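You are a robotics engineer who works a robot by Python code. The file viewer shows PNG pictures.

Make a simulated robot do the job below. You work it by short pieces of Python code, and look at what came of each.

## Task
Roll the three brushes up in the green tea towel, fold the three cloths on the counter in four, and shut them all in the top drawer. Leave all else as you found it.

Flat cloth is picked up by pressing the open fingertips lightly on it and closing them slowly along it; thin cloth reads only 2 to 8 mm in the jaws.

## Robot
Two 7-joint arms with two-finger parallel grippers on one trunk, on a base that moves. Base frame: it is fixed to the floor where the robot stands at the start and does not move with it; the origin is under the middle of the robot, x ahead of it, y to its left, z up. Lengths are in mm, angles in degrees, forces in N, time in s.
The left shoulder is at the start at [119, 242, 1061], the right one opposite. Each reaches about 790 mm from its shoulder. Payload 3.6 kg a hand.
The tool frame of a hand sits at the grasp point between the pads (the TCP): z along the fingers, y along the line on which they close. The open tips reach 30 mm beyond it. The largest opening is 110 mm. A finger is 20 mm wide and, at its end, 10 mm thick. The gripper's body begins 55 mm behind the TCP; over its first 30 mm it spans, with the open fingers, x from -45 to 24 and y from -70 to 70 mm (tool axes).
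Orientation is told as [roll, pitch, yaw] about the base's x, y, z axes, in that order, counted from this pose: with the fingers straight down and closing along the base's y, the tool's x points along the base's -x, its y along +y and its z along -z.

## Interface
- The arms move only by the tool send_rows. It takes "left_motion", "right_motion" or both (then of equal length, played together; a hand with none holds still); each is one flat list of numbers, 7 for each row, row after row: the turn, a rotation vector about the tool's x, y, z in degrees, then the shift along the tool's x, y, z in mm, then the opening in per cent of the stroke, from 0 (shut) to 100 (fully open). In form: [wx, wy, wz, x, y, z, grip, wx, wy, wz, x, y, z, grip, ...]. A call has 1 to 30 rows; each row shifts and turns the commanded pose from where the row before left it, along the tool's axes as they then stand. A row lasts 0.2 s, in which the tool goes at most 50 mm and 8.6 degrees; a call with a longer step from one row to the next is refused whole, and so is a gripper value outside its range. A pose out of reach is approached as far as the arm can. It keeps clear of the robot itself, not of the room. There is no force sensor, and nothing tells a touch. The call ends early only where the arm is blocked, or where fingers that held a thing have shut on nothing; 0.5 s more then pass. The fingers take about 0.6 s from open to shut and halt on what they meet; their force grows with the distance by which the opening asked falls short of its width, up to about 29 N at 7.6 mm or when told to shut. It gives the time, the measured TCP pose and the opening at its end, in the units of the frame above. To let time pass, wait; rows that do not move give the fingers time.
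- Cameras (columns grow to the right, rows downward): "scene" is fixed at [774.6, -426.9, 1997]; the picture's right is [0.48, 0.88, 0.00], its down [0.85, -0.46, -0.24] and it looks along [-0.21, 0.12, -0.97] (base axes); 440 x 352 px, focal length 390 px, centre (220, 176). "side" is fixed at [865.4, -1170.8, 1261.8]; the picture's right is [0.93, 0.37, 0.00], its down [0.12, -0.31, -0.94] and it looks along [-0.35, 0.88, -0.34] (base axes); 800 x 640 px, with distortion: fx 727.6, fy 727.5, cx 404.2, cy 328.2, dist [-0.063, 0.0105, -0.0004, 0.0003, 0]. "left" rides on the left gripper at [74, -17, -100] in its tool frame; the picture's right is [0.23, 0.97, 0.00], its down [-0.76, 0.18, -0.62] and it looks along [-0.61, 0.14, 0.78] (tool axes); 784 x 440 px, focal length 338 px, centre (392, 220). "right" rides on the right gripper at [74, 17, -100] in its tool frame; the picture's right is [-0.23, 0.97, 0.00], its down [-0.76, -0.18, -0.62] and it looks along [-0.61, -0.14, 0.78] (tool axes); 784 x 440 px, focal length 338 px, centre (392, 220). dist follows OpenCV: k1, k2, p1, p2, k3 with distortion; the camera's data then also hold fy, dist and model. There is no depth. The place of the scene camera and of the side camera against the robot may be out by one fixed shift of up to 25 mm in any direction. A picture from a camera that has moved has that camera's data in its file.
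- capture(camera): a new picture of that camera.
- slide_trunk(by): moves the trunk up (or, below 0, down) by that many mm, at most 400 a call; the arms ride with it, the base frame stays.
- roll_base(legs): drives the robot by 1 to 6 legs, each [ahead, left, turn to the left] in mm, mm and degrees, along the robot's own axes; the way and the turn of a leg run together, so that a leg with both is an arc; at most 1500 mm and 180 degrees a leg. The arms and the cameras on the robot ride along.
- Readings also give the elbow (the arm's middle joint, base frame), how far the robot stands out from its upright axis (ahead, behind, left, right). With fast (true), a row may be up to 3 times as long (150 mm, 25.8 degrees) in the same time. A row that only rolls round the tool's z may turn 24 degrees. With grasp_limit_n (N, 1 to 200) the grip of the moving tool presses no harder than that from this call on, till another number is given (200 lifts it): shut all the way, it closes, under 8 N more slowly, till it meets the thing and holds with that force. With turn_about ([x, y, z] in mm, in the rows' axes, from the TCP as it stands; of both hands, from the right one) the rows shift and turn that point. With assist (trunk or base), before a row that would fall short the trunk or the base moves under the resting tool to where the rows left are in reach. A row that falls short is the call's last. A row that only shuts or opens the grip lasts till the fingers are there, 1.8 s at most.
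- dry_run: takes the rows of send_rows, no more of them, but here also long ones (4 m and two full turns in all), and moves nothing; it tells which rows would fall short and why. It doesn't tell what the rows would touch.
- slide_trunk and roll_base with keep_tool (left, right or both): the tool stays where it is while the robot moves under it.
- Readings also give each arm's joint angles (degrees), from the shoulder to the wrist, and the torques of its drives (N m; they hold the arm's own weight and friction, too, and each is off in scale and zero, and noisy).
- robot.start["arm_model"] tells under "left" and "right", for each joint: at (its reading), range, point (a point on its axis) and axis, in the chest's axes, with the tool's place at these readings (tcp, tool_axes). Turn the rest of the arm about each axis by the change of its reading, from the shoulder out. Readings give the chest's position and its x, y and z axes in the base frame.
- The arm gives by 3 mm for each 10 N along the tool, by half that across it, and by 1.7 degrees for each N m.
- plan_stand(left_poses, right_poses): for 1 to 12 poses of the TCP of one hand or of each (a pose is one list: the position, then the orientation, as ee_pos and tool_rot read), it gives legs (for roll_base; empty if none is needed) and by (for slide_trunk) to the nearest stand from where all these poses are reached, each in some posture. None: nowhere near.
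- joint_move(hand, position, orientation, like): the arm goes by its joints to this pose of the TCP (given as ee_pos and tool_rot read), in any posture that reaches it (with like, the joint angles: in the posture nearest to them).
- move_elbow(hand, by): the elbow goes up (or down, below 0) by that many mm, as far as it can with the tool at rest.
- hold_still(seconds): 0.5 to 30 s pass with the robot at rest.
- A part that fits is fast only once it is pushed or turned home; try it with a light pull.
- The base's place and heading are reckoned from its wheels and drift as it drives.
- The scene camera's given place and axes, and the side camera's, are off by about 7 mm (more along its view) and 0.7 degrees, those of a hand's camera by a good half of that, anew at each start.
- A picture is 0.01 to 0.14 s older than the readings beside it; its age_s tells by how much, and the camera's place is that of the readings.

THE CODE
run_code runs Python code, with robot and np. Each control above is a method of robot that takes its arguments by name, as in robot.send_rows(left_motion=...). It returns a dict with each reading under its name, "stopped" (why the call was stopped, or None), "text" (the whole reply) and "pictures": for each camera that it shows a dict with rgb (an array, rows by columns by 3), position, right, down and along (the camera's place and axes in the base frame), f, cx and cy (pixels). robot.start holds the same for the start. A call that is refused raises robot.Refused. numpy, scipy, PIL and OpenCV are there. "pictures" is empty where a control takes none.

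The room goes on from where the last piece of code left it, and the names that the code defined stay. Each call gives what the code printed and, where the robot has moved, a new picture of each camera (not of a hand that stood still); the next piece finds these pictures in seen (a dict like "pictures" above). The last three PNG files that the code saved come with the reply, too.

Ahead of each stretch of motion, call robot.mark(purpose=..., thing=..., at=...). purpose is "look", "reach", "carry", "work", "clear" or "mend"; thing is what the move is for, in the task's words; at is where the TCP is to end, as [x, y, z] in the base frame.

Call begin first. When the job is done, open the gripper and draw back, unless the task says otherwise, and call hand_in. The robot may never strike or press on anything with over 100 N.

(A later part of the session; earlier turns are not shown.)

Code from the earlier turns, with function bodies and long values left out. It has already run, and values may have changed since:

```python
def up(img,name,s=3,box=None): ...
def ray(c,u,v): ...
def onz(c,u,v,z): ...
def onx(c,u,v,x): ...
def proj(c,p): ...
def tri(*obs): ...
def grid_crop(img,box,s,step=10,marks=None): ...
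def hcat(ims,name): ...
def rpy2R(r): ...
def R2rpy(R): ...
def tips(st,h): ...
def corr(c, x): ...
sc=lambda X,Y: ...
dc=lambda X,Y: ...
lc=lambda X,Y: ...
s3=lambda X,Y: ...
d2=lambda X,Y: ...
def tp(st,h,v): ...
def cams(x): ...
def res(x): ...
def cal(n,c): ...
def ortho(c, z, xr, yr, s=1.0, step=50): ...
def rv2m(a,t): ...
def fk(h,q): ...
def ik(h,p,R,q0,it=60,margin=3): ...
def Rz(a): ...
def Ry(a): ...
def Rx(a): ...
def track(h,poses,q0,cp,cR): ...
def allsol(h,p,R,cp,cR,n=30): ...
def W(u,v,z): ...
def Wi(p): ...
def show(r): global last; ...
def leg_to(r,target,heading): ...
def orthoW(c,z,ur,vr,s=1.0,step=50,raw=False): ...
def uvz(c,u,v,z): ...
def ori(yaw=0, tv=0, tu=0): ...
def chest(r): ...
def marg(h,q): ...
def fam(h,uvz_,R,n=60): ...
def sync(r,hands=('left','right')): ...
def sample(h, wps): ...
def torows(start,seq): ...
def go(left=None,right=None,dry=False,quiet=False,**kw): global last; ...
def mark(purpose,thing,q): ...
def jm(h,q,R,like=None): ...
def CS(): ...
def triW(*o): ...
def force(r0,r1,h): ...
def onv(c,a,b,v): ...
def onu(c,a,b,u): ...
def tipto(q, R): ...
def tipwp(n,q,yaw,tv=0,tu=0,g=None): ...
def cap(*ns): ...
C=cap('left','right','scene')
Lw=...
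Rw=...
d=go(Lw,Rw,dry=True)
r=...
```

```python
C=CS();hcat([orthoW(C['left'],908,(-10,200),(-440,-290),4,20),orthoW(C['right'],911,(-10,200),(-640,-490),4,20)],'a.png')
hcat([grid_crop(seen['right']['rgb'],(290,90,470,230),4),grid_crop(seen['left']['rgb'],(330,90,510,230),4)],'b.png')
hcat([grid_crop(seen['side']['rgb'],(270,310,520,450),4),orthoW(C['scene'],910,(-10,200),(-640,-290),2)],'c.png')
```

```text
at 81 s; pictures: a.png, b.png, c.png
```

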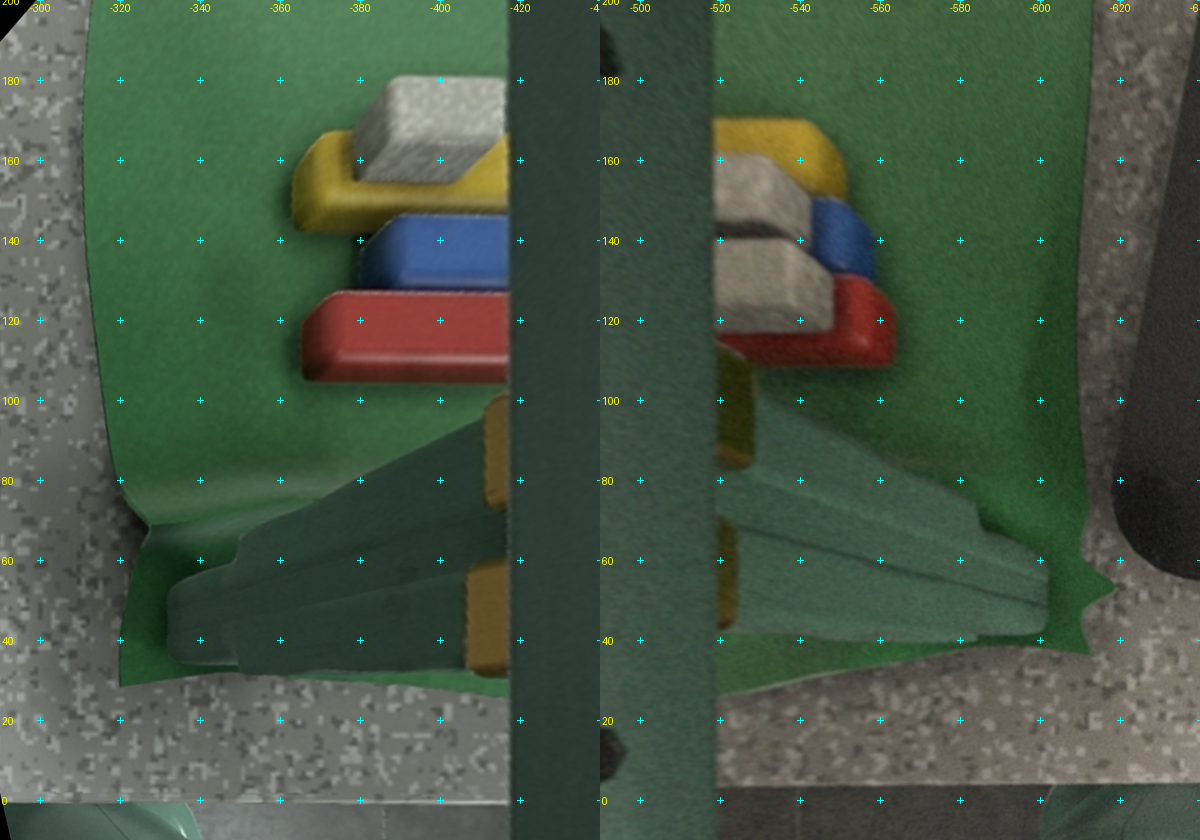

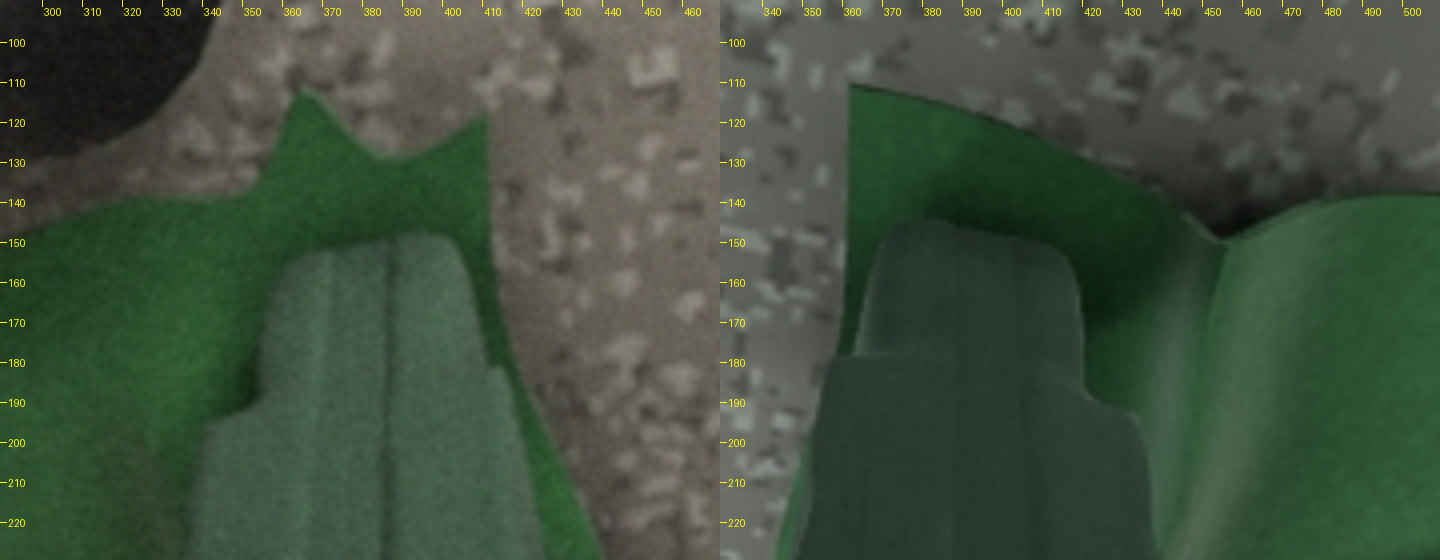

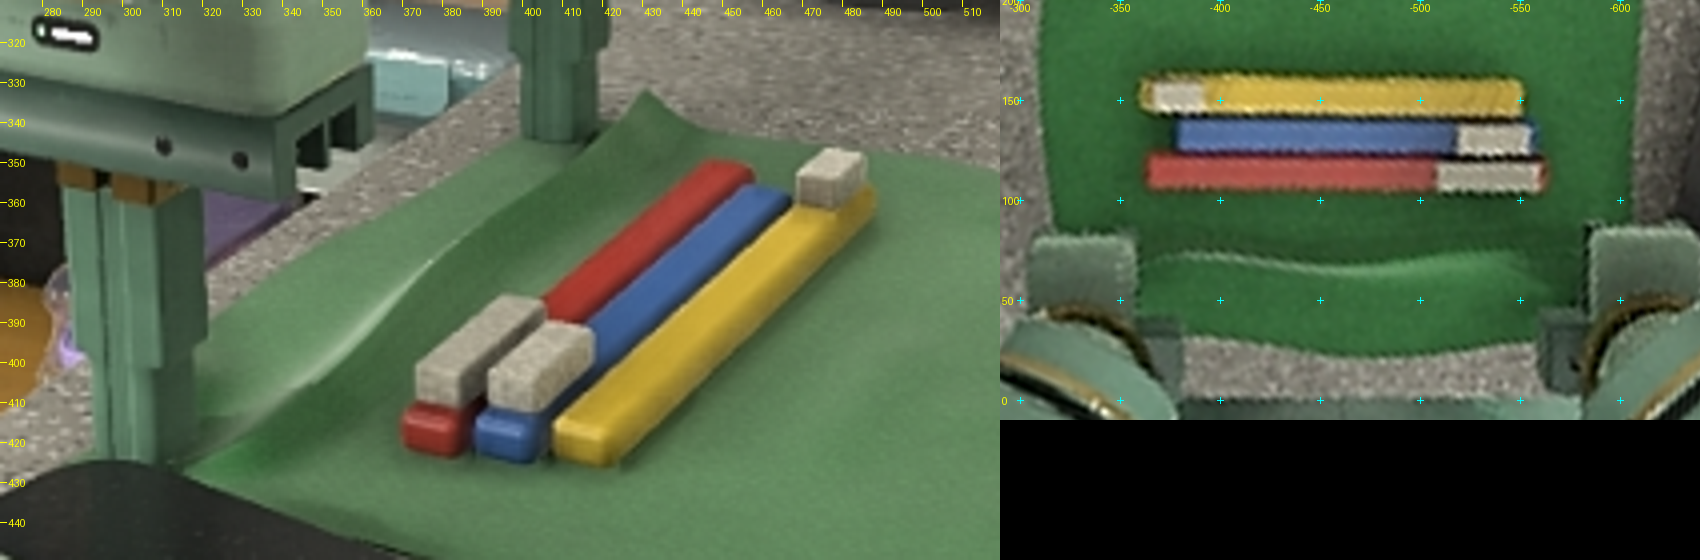

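```python
mark('mend','green tea towel',(41,-341,935))
Lw=[tipwp(3,(32,-340,905.5),-90,0,g=0),tipwp(2,(34,-341,914),-90,0,g=0),tipwp(3,(41,-342,914),-90,0,g=40),tipwp(3,(41,-342,903),-90,0,g=40)]
Rw=[tipwp(3,(34,-592,909),90,0,g=0),tipwp(2,(36,-592,917),90,0,g=0),tipwp(3,(44,-592,917),90,0,g=40),tipwp(3,(44,-592,906.5),90,0,g=40)]
r=go(Lw,Rw)
C=cap('left','right');hcat([orthoW(C['left'],908,(-10,200),(-440,-290),4,20),orthoW(C['right'],911,(-10,200),(-640,-490),4,20)],'a.png')
```

```text
t 83.2 stopped None
left uvz [  40.9 -341.9  937.9] rot [ -0.2  -0.1 -94.5] grip 39.7 q [  80.2   42.3  -96.5  131.   101.9 -102.4   31.8] tq [6.16, 0.4, 2.17, 0.41, 0.02, 0.24, -0.13]
right uvz [  42.2 -591.3  941.3] rot [-0.3  0.  85.9] grip 40.0 q [  60.8   33.   -75.4  128.   109.  -129.    44.3] tq [7.58, 2.21, 2.87, 2.12, 0.17, -0.02, -0.04]
left lag [-0.1  0.1  4.9] 0.3
right lag [-1.8  0.7  4.8] 0.3
at 83 s; pictures: scene, right, left, side, a.png
```

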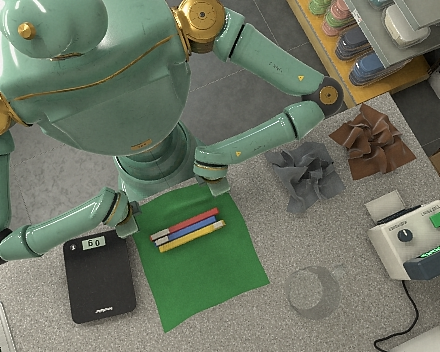

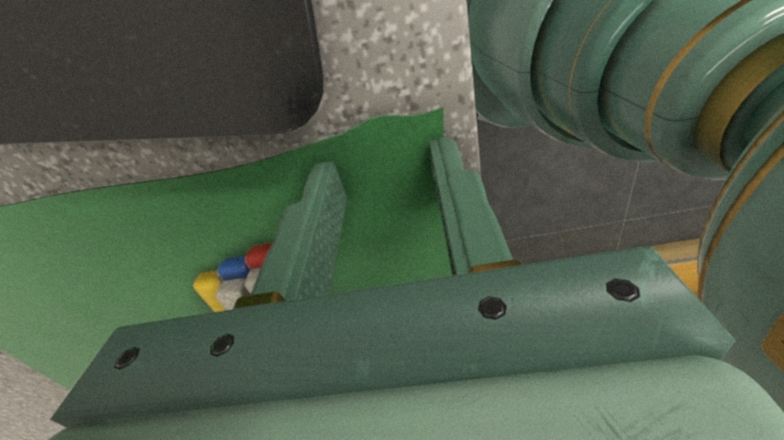

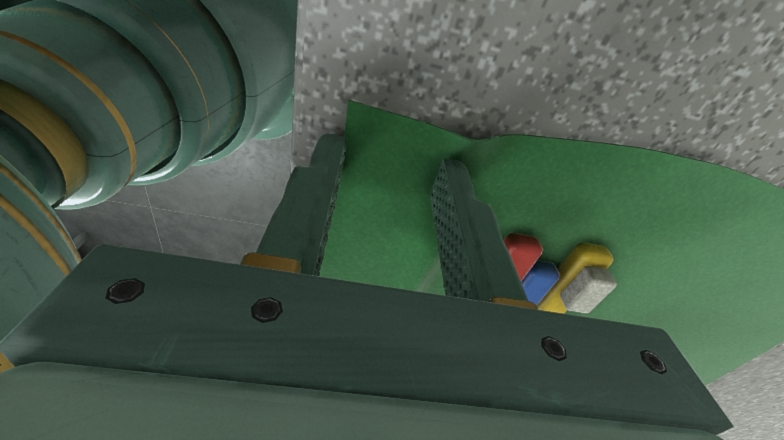

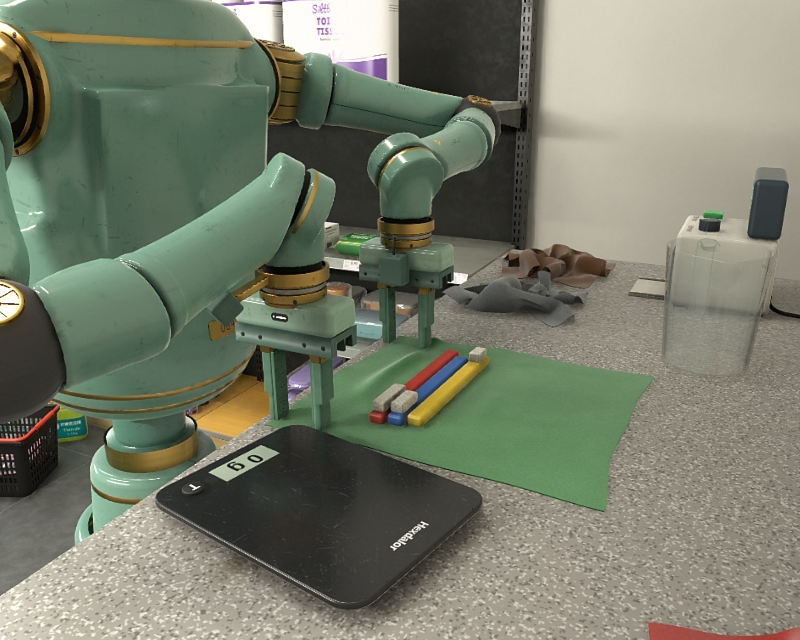

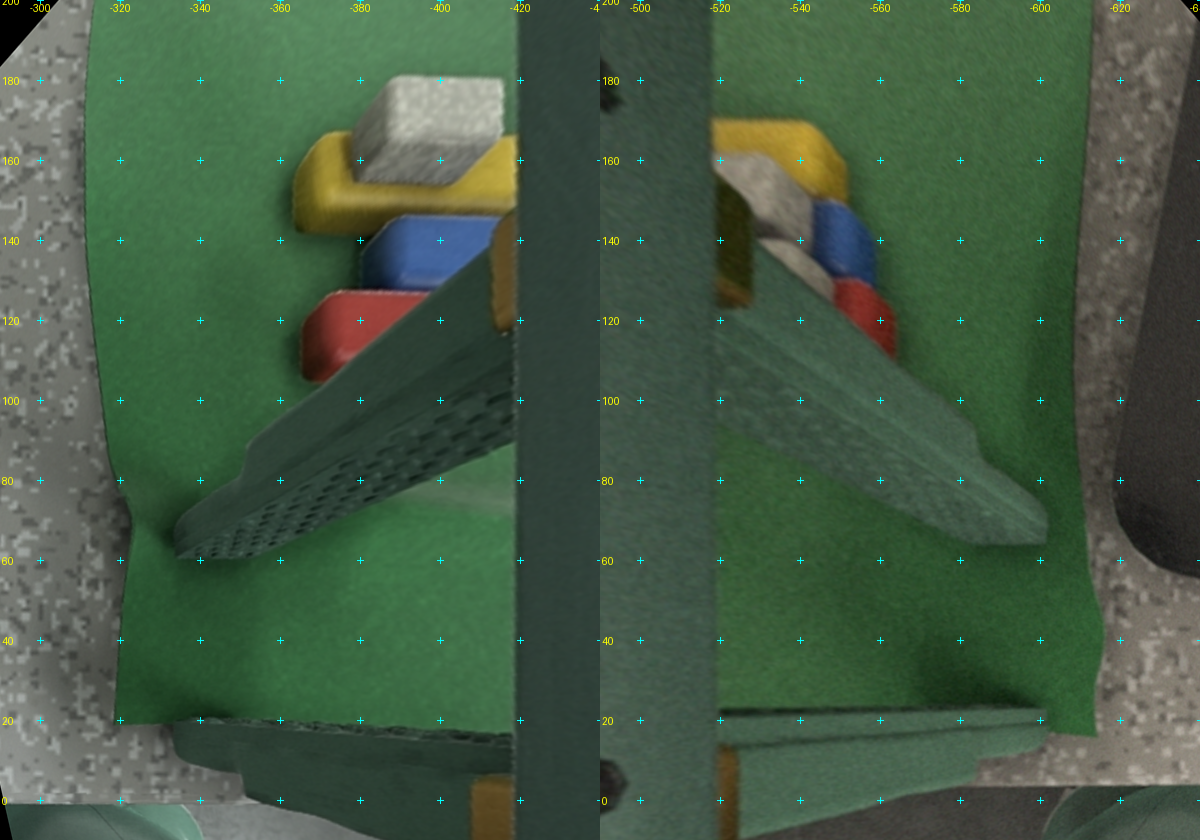

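```python
r=go([(8,None,None,0),(2,None,None,0)],[(8,None,None,0),(2,None,None,0)])
C=cap('left','right');hcat([grid_crop(C['right']['rgb'],(290,90,470,230),4),grid_crop(C['left']['rgb'],(330,90,510,230),4)],'b.png')
```

```text
t 91.6 stopped None
left uvz [  41.3 -342.2  937.8] rot [  0.    0.1 -94.5] grip 2.4 q [  80.3   42.2  -96.6  131.   101.8 -102.6   32.1] tq [6.15, 0.5, 2.33, 0.51, 0.17, 0.29, -0.12]
right uvz [  42.4 -591.3  941.3] rot [-0.1 -0.2 85.7] grip 6.2 q [  60.9   33.   -75.3  127.9  109.1 -128.7   44.1] tq [7.67, 1.22, 2.77, 1.36, 0.03, 0.12, 0.02]
left lag [ 0.3 -0.2  4.8] 0.2
right lag [-1.6  0.7  4.8] 0.2
at 92 s; pictures: scene, right, left, side, b.png
```

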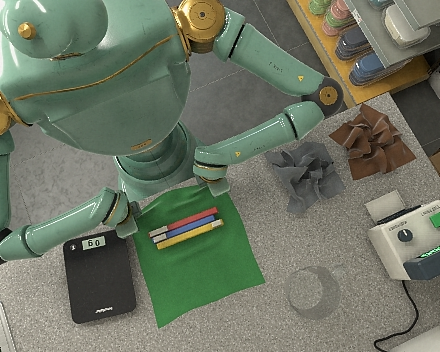

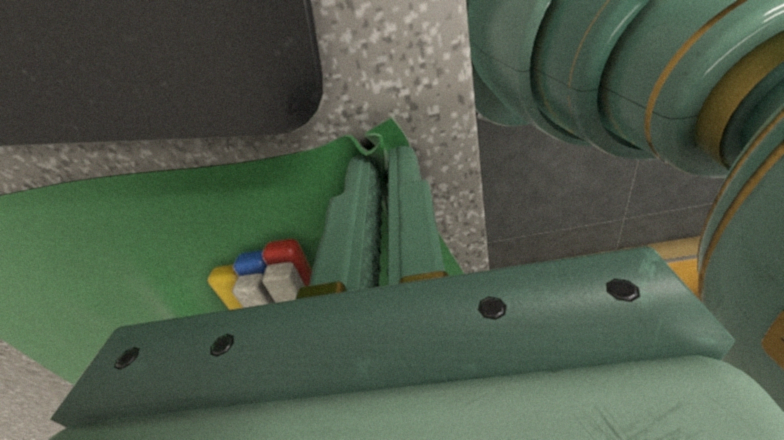

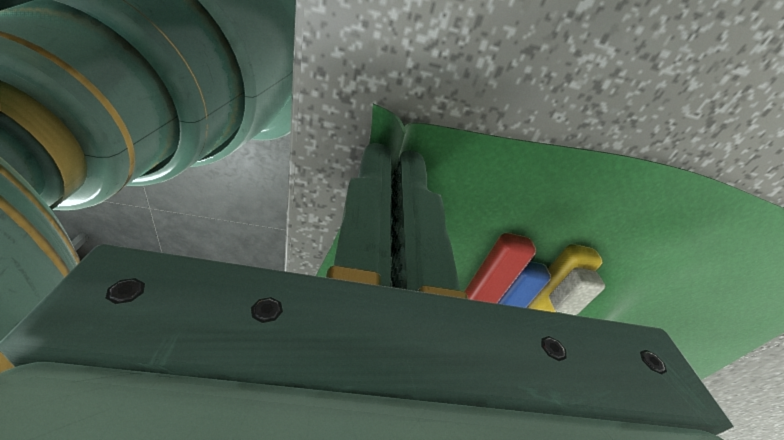

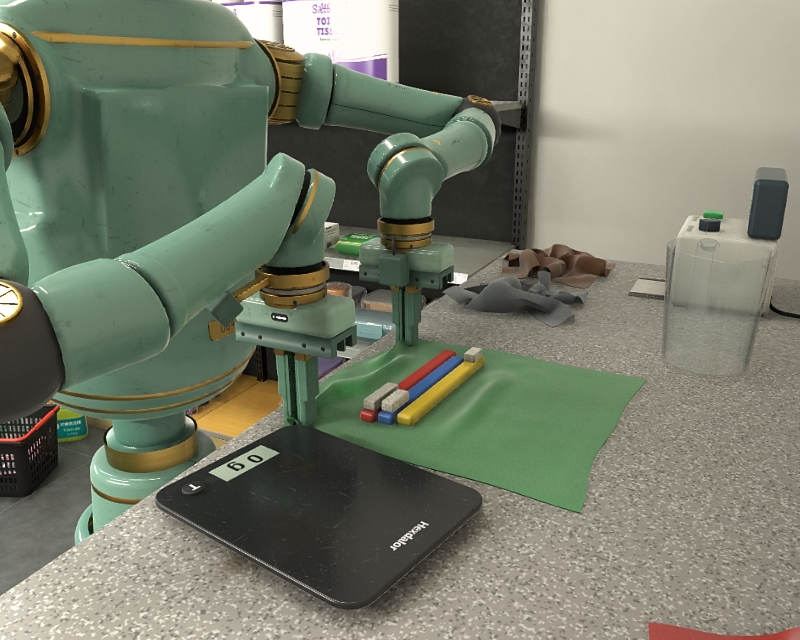

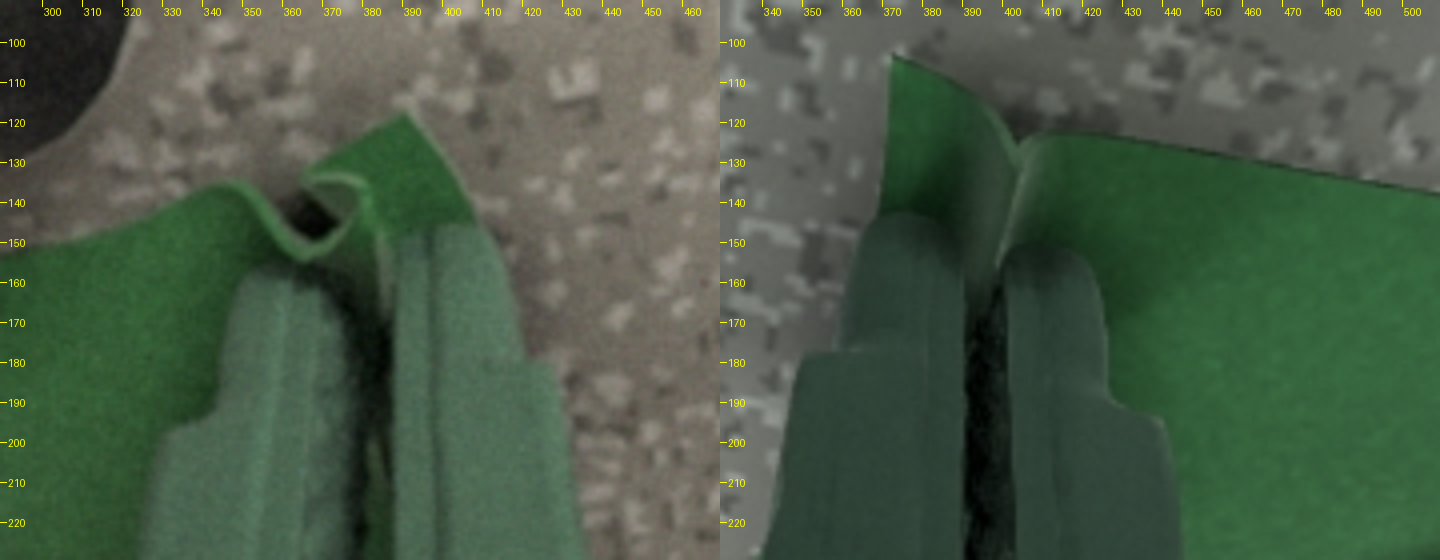

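```python
C=CS();hcat([orthoW(C['left'],908,(-10,200),(-440,-290),4,20),orthoW(C['right'],911,(-10,200),(-640,-490),4,20)],'a.png')
orthoW(C['scene'],914,(-10,370),(-640,-290),2.5).save('b.png')
```

```text
at 92 s; pictures: a.png, b.png
```

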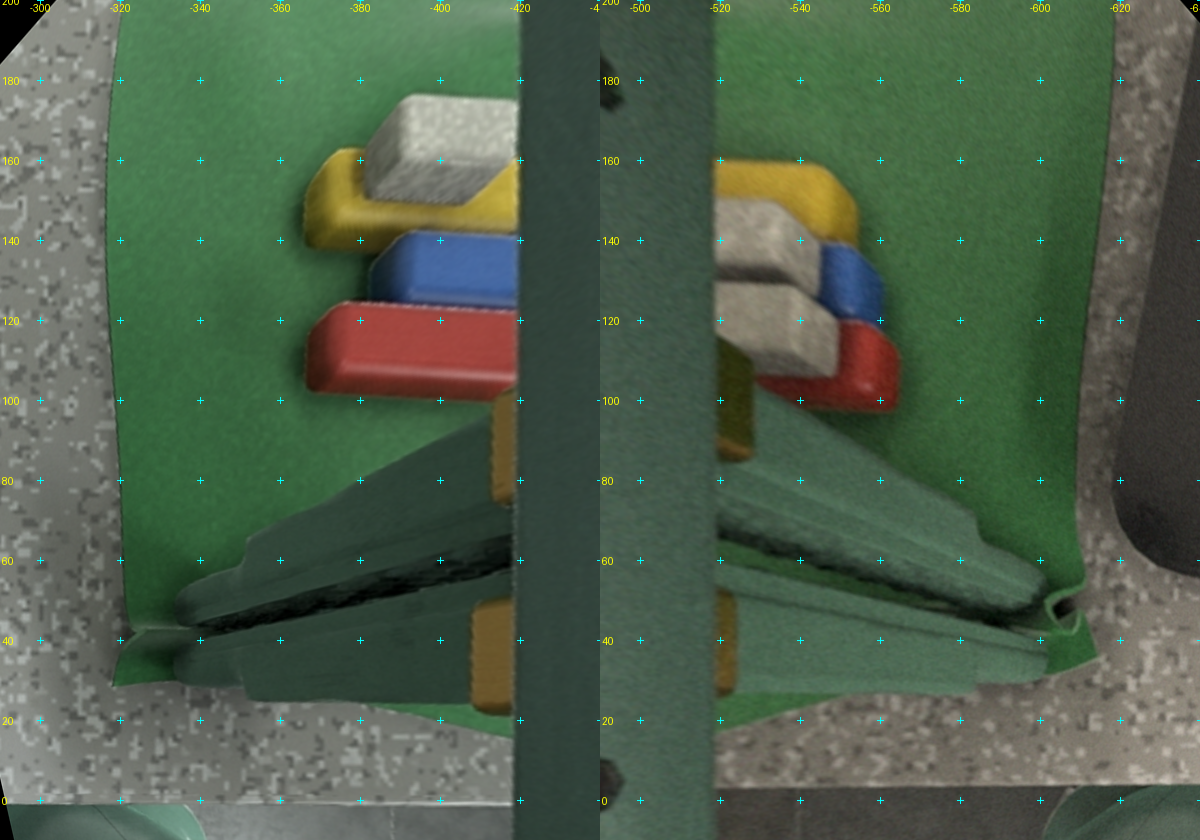

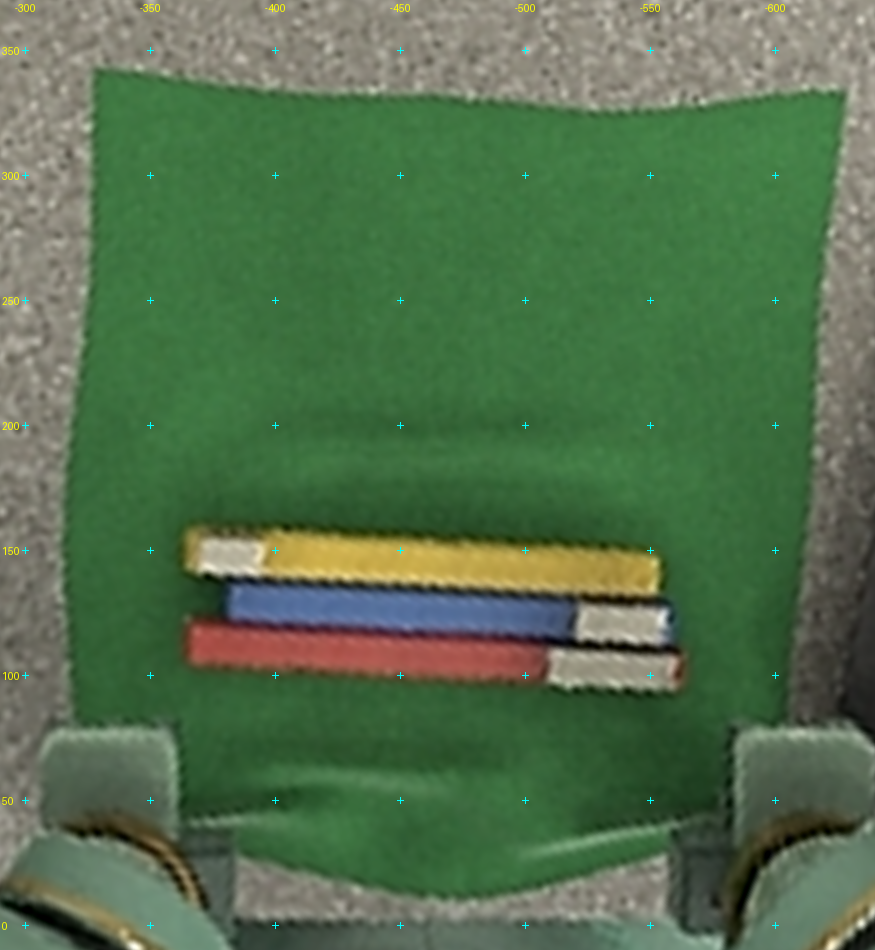

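```python
mark('work','green tea towel',(175,-341,950))
Lw=[tipwp(3,(54,-341,940),-90,3,g=0),tipwp(4,(98,-340,965),-90,15),tipwp(4,(138,-340,952),-90,28),tipwp(3,(155,-340,930),-90,36)]
Rw=[tipwp(3,(54,-592,940),90,3,g=0),tipwp(4,(94,-592,962),90,15),tipwp(4,(127,-592,954),90,28),tipwp(3,(141,-592,938),90,36)]
d=go(Lw,Rw,dry=True)
if 'every row is in reach' in d['text']: r=go(Lw,Rw)
```

```text
left rows 14 max turn 3.2 max step 15.8
right rows 14 max turn 3.3 max step 14.1
every row is in reach
t 95.1 stopped None
left uvz [ 172.6 -339.9  953.8] rot [-36.   -0.2 -94.3] grip 2.4 q [  86.7   21.8  -98.1   67.6  156.7 -126.     0.6] tq [15.72, 0.43, 6.08, -0.26, 0.28, 0.02, -0.09]
right uvz [ 157.2 -591.9  963.8] rot [35.7 -0.2 85.6] grip 2.4 q [  76.8   18.5  -79.3   71.2  155.2 -141.1   20.8] tq [15.64, -0.19, 5.86, 2.14, 0.46, 0.14, -0.03]
left lag [ 0.   0.1 -0.5] 0.2
right lag [-1.4  0.1  1.5] 0.4
at 95 s; pictures: scene, right, left, side
```

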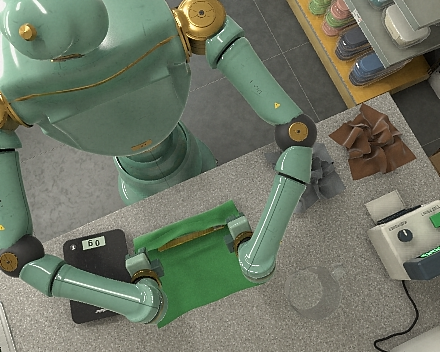

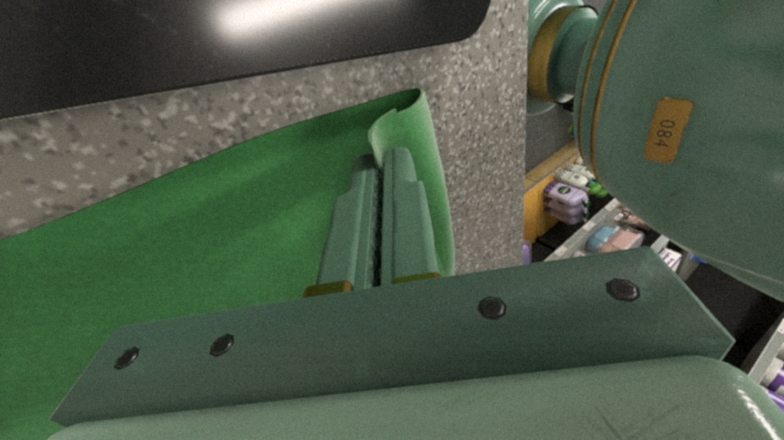

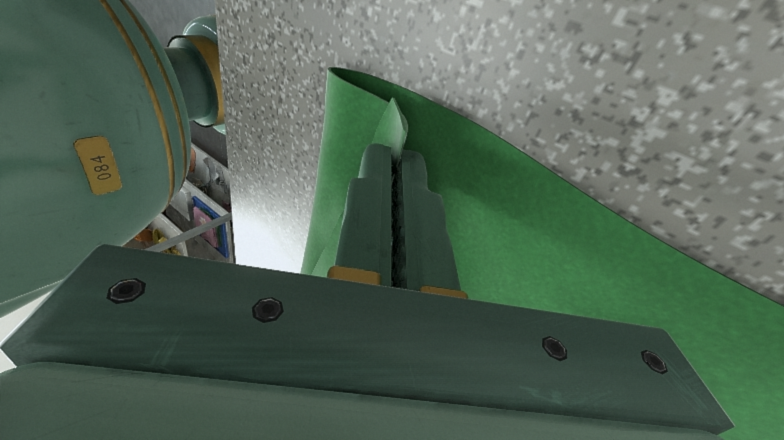

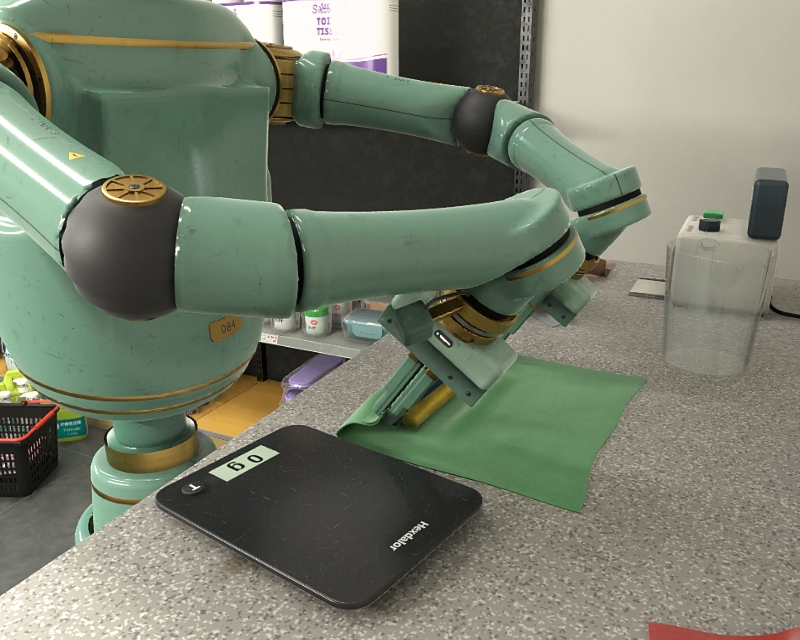

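```python
C=CS();hcat([orthoW(C['scene'],925,(30,260),(-640,-290),3),grid_crop(seen['side']['rgb'],(320,360,480,460),4)],'a.png')
hcat([grid_crop(C['right']['rgb'],(300,70,480,300),3.5),grid_crop(C['left']['rgb'],(280,50,460,280),3.5)],'b.png')
```

```text
at 95 s; pictures: a.png, b.png
```

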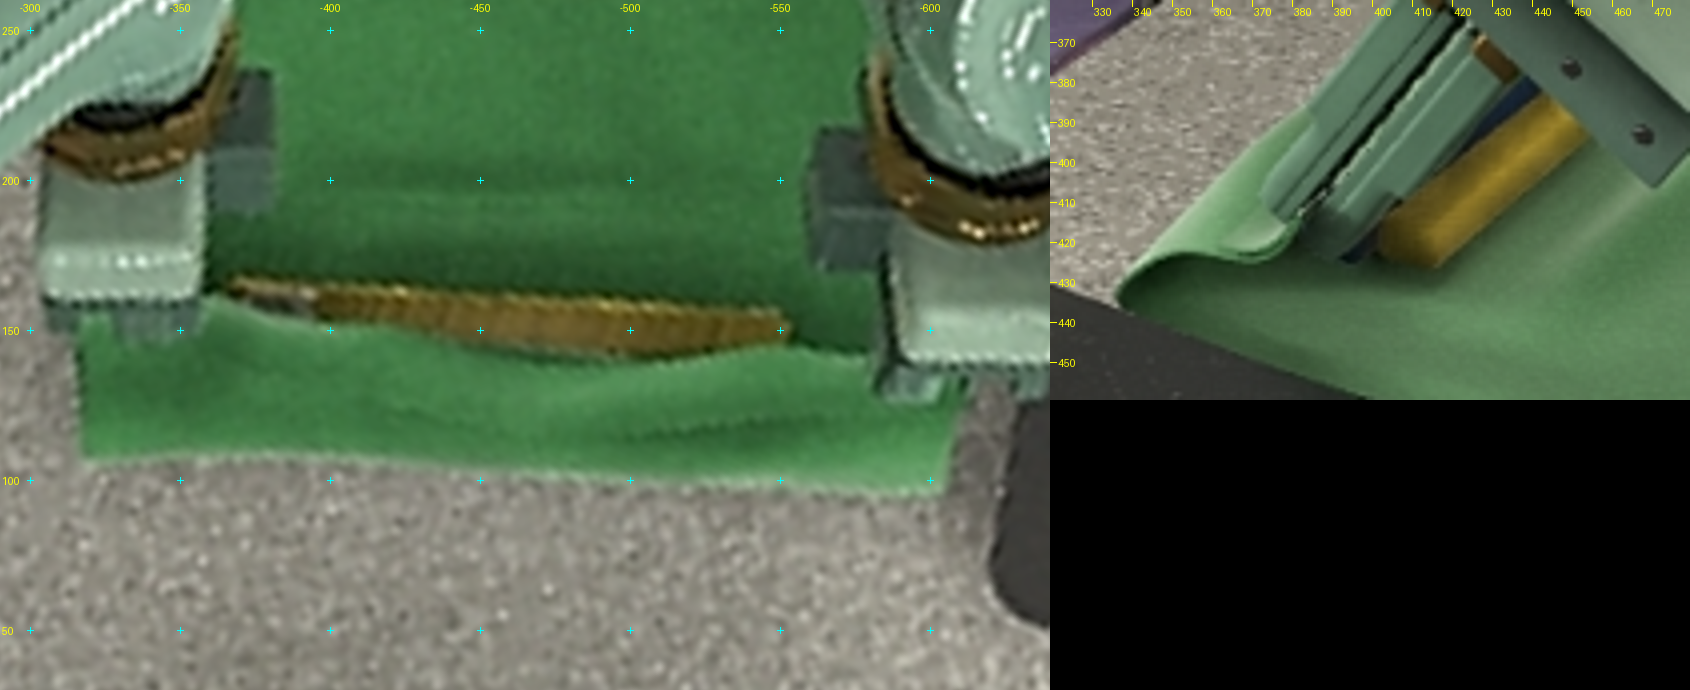

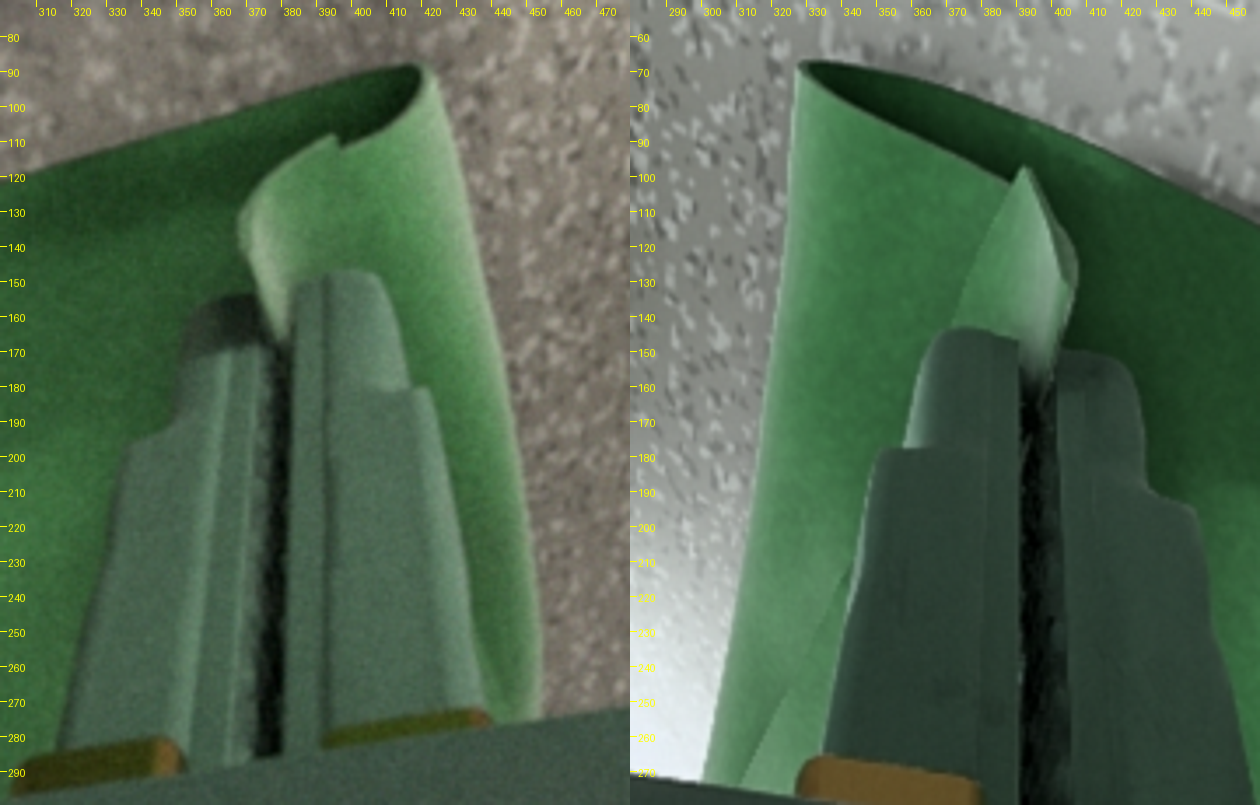

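```python
def relwp(n,q,yaw,tv,g,g0=2):
    # open to g while the lower finger stays put; q: the tips' middle when shut
    s=(g-g0)/2*np.sign(tv);a=np.radians(tv)
    return tipwp(n,(q[0]-s*np.cos(a),q[1],q[2]+s*np.sin(a)),yaw,tv,g=g)
mark('clear','green tea towel',(215,-345,990))
Lw=[relwp(4,(157,-340,928),-90,36,48),(2,None,None,48),tipwp(6,(190,-342,944),-90,28,g=48),tipwp(3,(200,-345,975),-90,15,g=52)]
Rw=[relwp(4,(144,-592,937),90,36,48),(2,None,None,48),tipwp(6,(182,-590,950),90,28,g=48),tipwp(3,(190,-580,978),90,15,g=56)]
r=go(Lw,Rw)
```

```text
t 98.6 stopped None
left uvz [ 207.9 -344.6 1003.6] rot [-15.1   0.  -94.3] grip 50.5 q [  92.    27.2  -92.1   81.5  137.8 -115.8    3. ] tq [14.99, 0.33, 7.04, -0.21, 0.11, 0.08, -0.21]
right uvz [ 197.2 -579.8 1007.7] rot [15.1  0.1 85.7] grip 56.4 q [  80.2   19.8  -73.3   81.1  136.7 -134.7   21. ] tq [15.5, -0.13, 6.58, 2.72, 0.19, 0.12, 0.0]
left lag [ 0.1  0.4 -0.4] 0.1
right lag [-0.5  0.2  0.7] 0.1
at 99 s; pictures: scene, right, left, side
```

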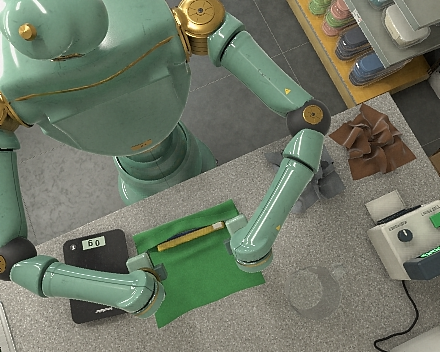

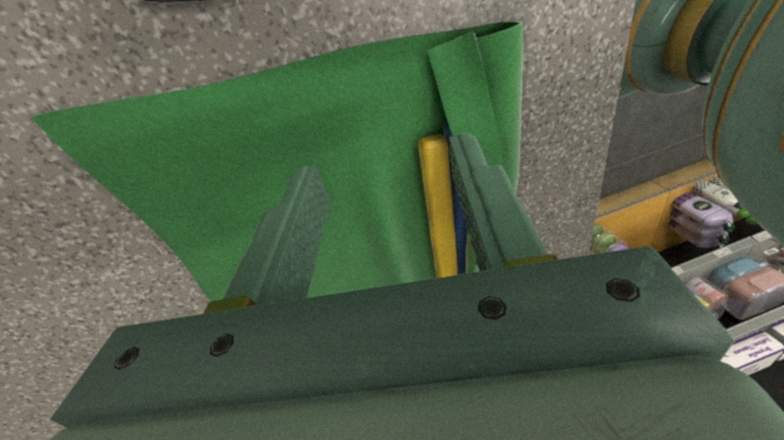

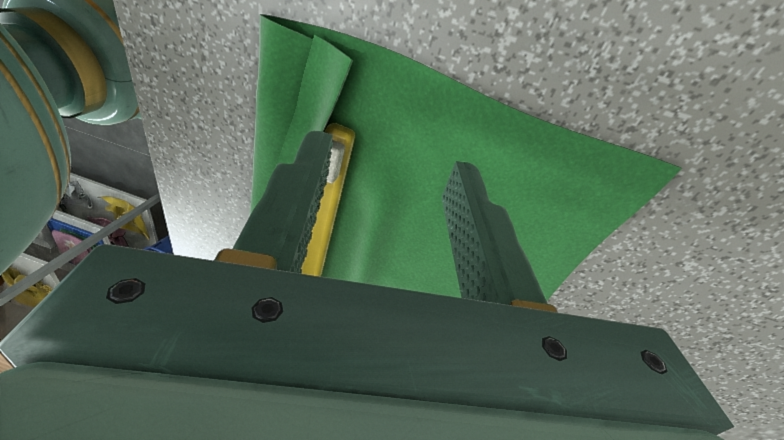

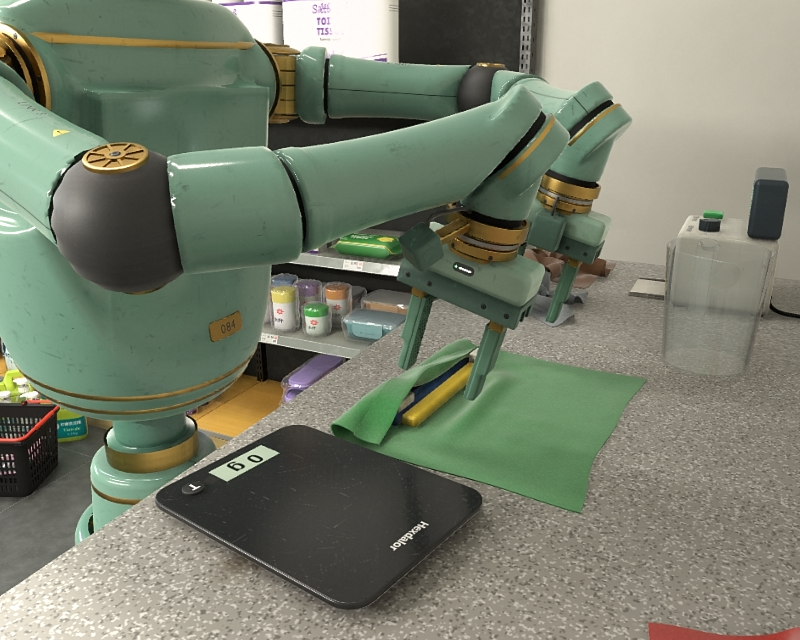

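```python
C=CS();hcat([orthoW(C['left'],917,(60,260),(-480,-290),4,20),orthoW(C['right'],920,(60,260),(-640,-450),4,20)],'a.png')
hcat([orthoW(C['scene'],918,(30,260),(-640,-290),3),grid_crop(seen['side']['rgb'],(320,330,500,460),4)],'b.png')
def dvec(tv): a=np.radians(tv);return np.array([-np.sin(a),0,-np.cos(a)])
def pw(n,h,c,tv,depth,g=None,side=0,yaw=0):
    a=np.radians(tv);q=np.array(c,float)+dvec(tv)*depth+side*np.array([np.cos(a),0,-np.sin(a)])
    R=Rz(yaw)@ori(-90 if h=='left' else 90,tv);return (n,tipto(q,R),R,g)
go(right=[pw(8,'right',(127,-520,917),0,4)]+[pw(1,'right',(140,-520,945),t,4) for t in (15,30,45,50)]+[pw(1,'right',(140,-520,945),t,8) for t in (30,15,0,-15,-30,-45,-50)],dry=True)
go(left=[pw(8,'left',(140,-410,990),0,22)]+[pw(1,'left',(140,-410,943),t,22) for t in (-15,-30,-45,-50,-30,-15,0,15,30,45,50)],dry=True)
```

```text
right rows 19 max turn 20.0 max step 33.5
right hand would fall short: row 12 (row 12: joint 5 at its end (1 is at the shoulder); short by 3.0 mm and 7.0 degrees; another posture of the arm reaches the last pose; with assist the robot looks for a place from which the rows are in reach)
left rows 19 max turn 20.0 max step 47.3
left hand would fall short: row 19 (row 19: joint 5 at its end (1 is at the shoulder); short by 1.0 mm and 5.0 degrees; another posture of the arm reaches the last pose; with assist the robot looks for a place from which the rows are in reach)
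at 99 s; pictures: scene, side, a.png, b.png
```

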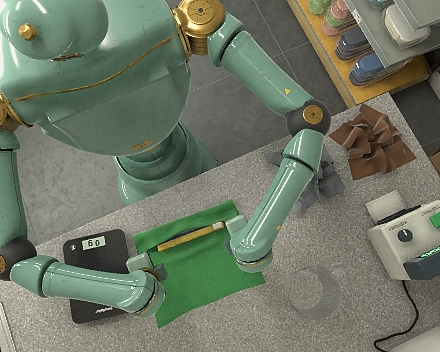

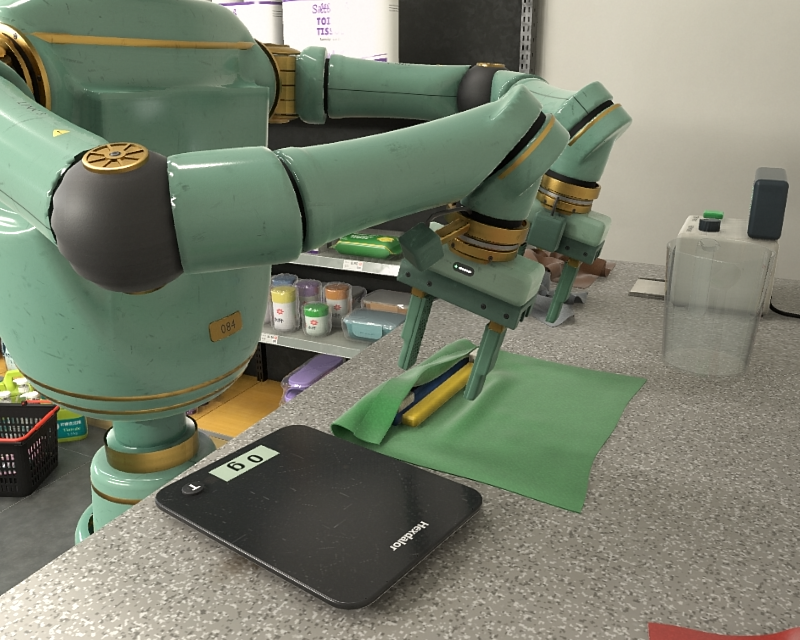

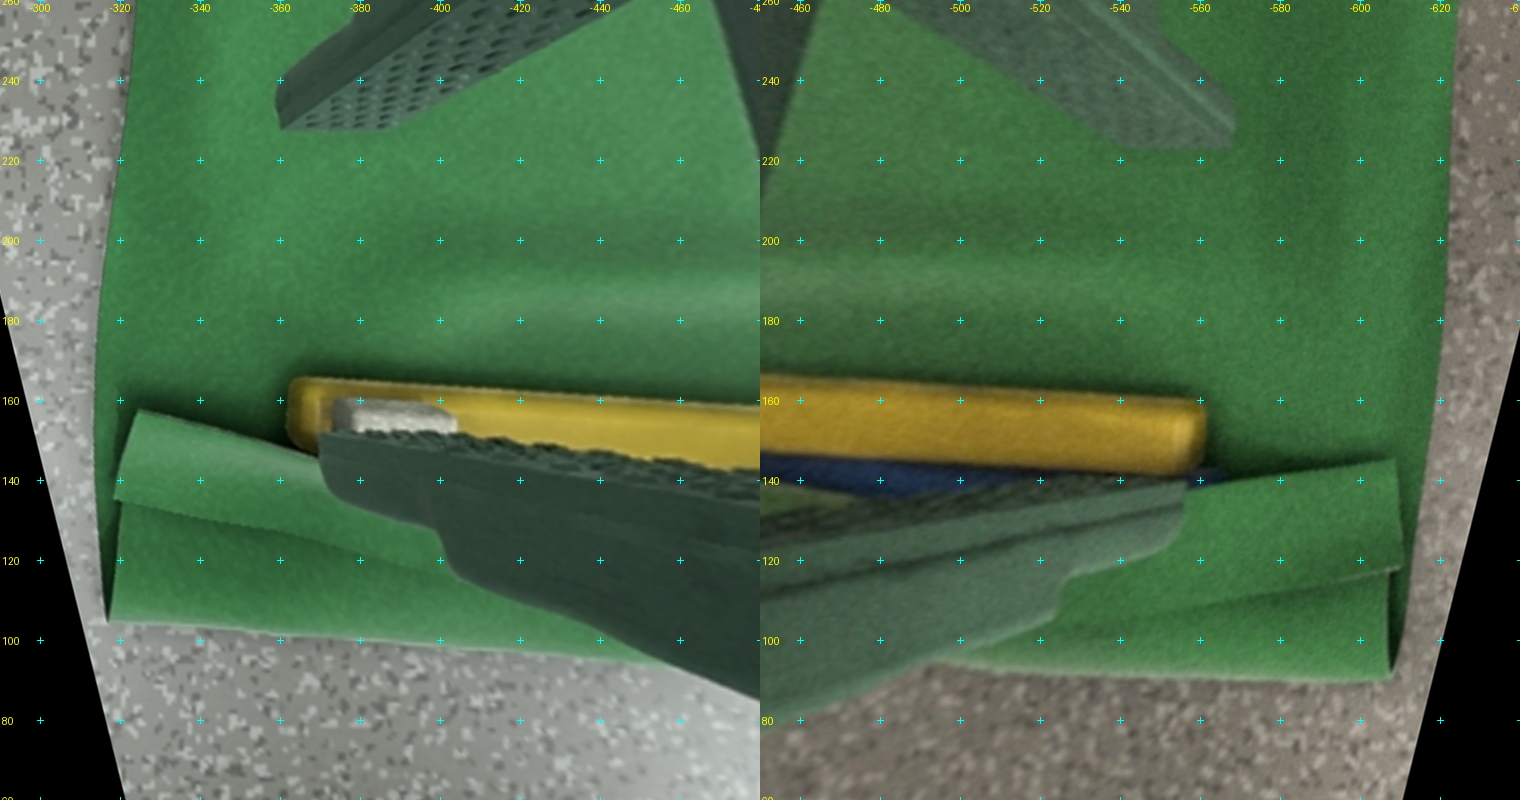

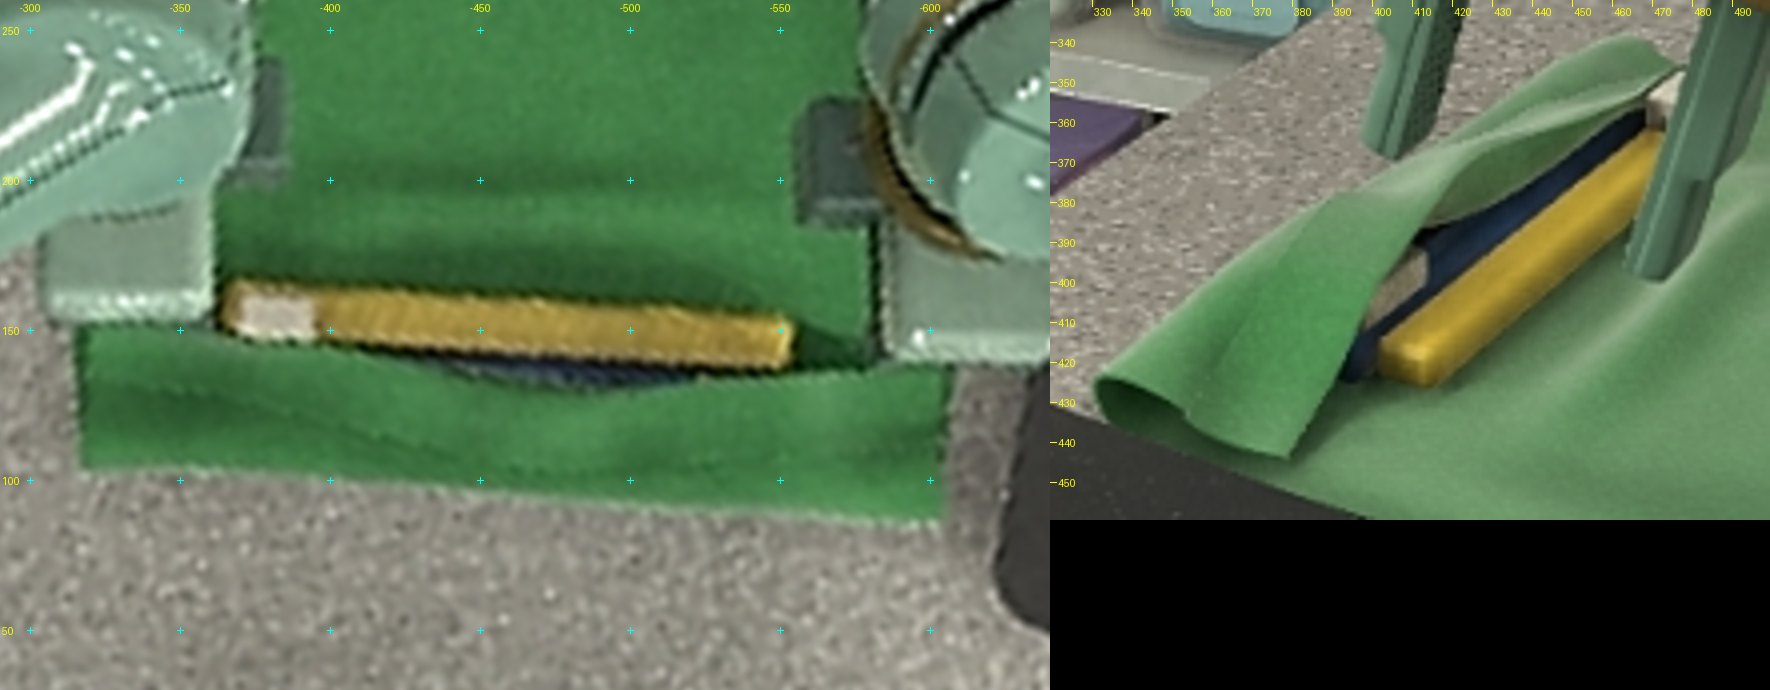

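```python
mark('reach','green tea towel',(135,-515,942))
Rw=[pw(6,'right',(132,-517,962),0,0,88,yaw=-3.9),pw(5,'right',(132,-515,912.5),0,0,88,yaw=-3.9),pw(4,'right',(135.5,-515,912.5),0,0,50,yaw=-3.9),(2,None,None,40)]
Lw=[pw(12,'left',(100,-385,1000),-46,0,56)]
d=go(Lw,Rw,dry=True)
if 'every row is in reach' in d['text']: r=go(Lw,Rw,grasp_limit_n=18)
```

```text
left rows 17 max turn 5.1 max step 15.2
right rows 17 max turn 2.6 max step 20.1
left hand would fall short: row 12 (row 12: joint 4 at its end (1 is at the shoulder); short by 5.0 mm and 4.0 degrees; the last pose is in reach with the trunk moved by 50.0 mm; with assist the robot looks for a place from which the rows are in reach)
at 99 s; pictures: scene, side
```

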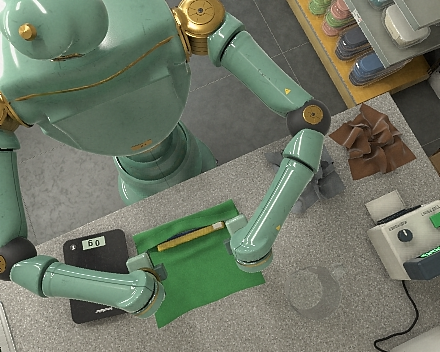

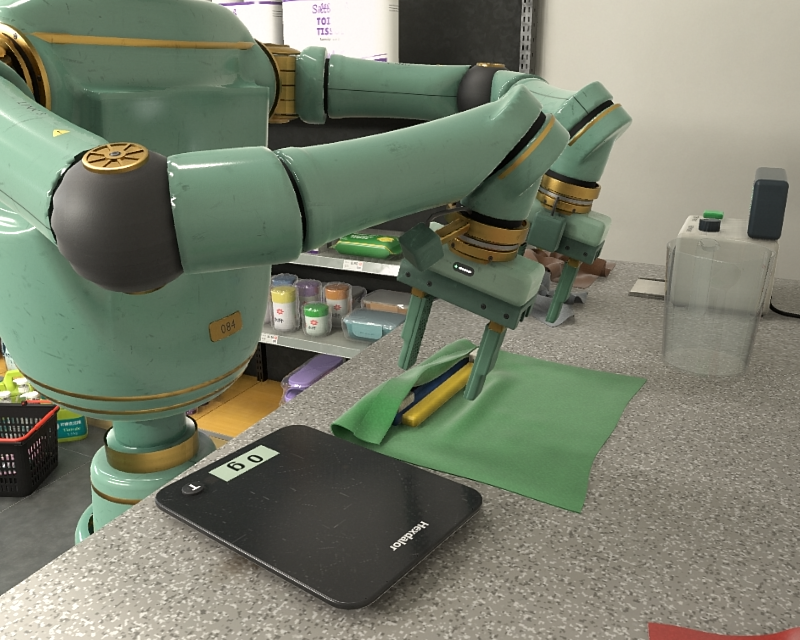

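```python
go(left=[pw(4,'left',(125,-395,990),-30,0,56),pw(2,'left',(144,-412,943),-46,-45),pw(2,'left',(144,-412,943),-46,22)],dry=True)
Lw=[pw(12,'left',(125,-392,990),-30,0,56)]
d=go(Lw,Rw,dry=True)
if 'every row is in reach' in d['text']: r=go(Lw,Rw,grasp_limit_n=18)
```

```text
left rows 8 max turn 11.2 max step 35.3
every row is in reach
left rows 17 max turn 3.8 max step 12.2
right rows 17 max turn 2.6 max step 20.1
every row is in reach
t 117.3 stopped None
left uvz [ 110.2 -392.1 1015.9] rot [ 29.8  -0.1 -94.3] grip 56.4 q [  93.8   31.1 -100.   134.6   88.1 -111.2   51.7] tq [11.02, 0.18, 6.17, 0.02, -0.48, -0.33, -0.17]
right uvz [ 134.6 -514.5  943.7] rot [ 0.1 -0.2 82. ] grip 54.0 q [  68.    16.5  -75.3  100.5  107.8 -124.2   35.3] tq [11.98, -0.6, 5.23, 2.26, -0.28, 0.02, 0.0]
left lag [ 0.2 -0.1 -0.1] 0.2
right lag [-0.9  0.5  1.2] 0.3
at 118 s; pictures: scene, right, left, side
```

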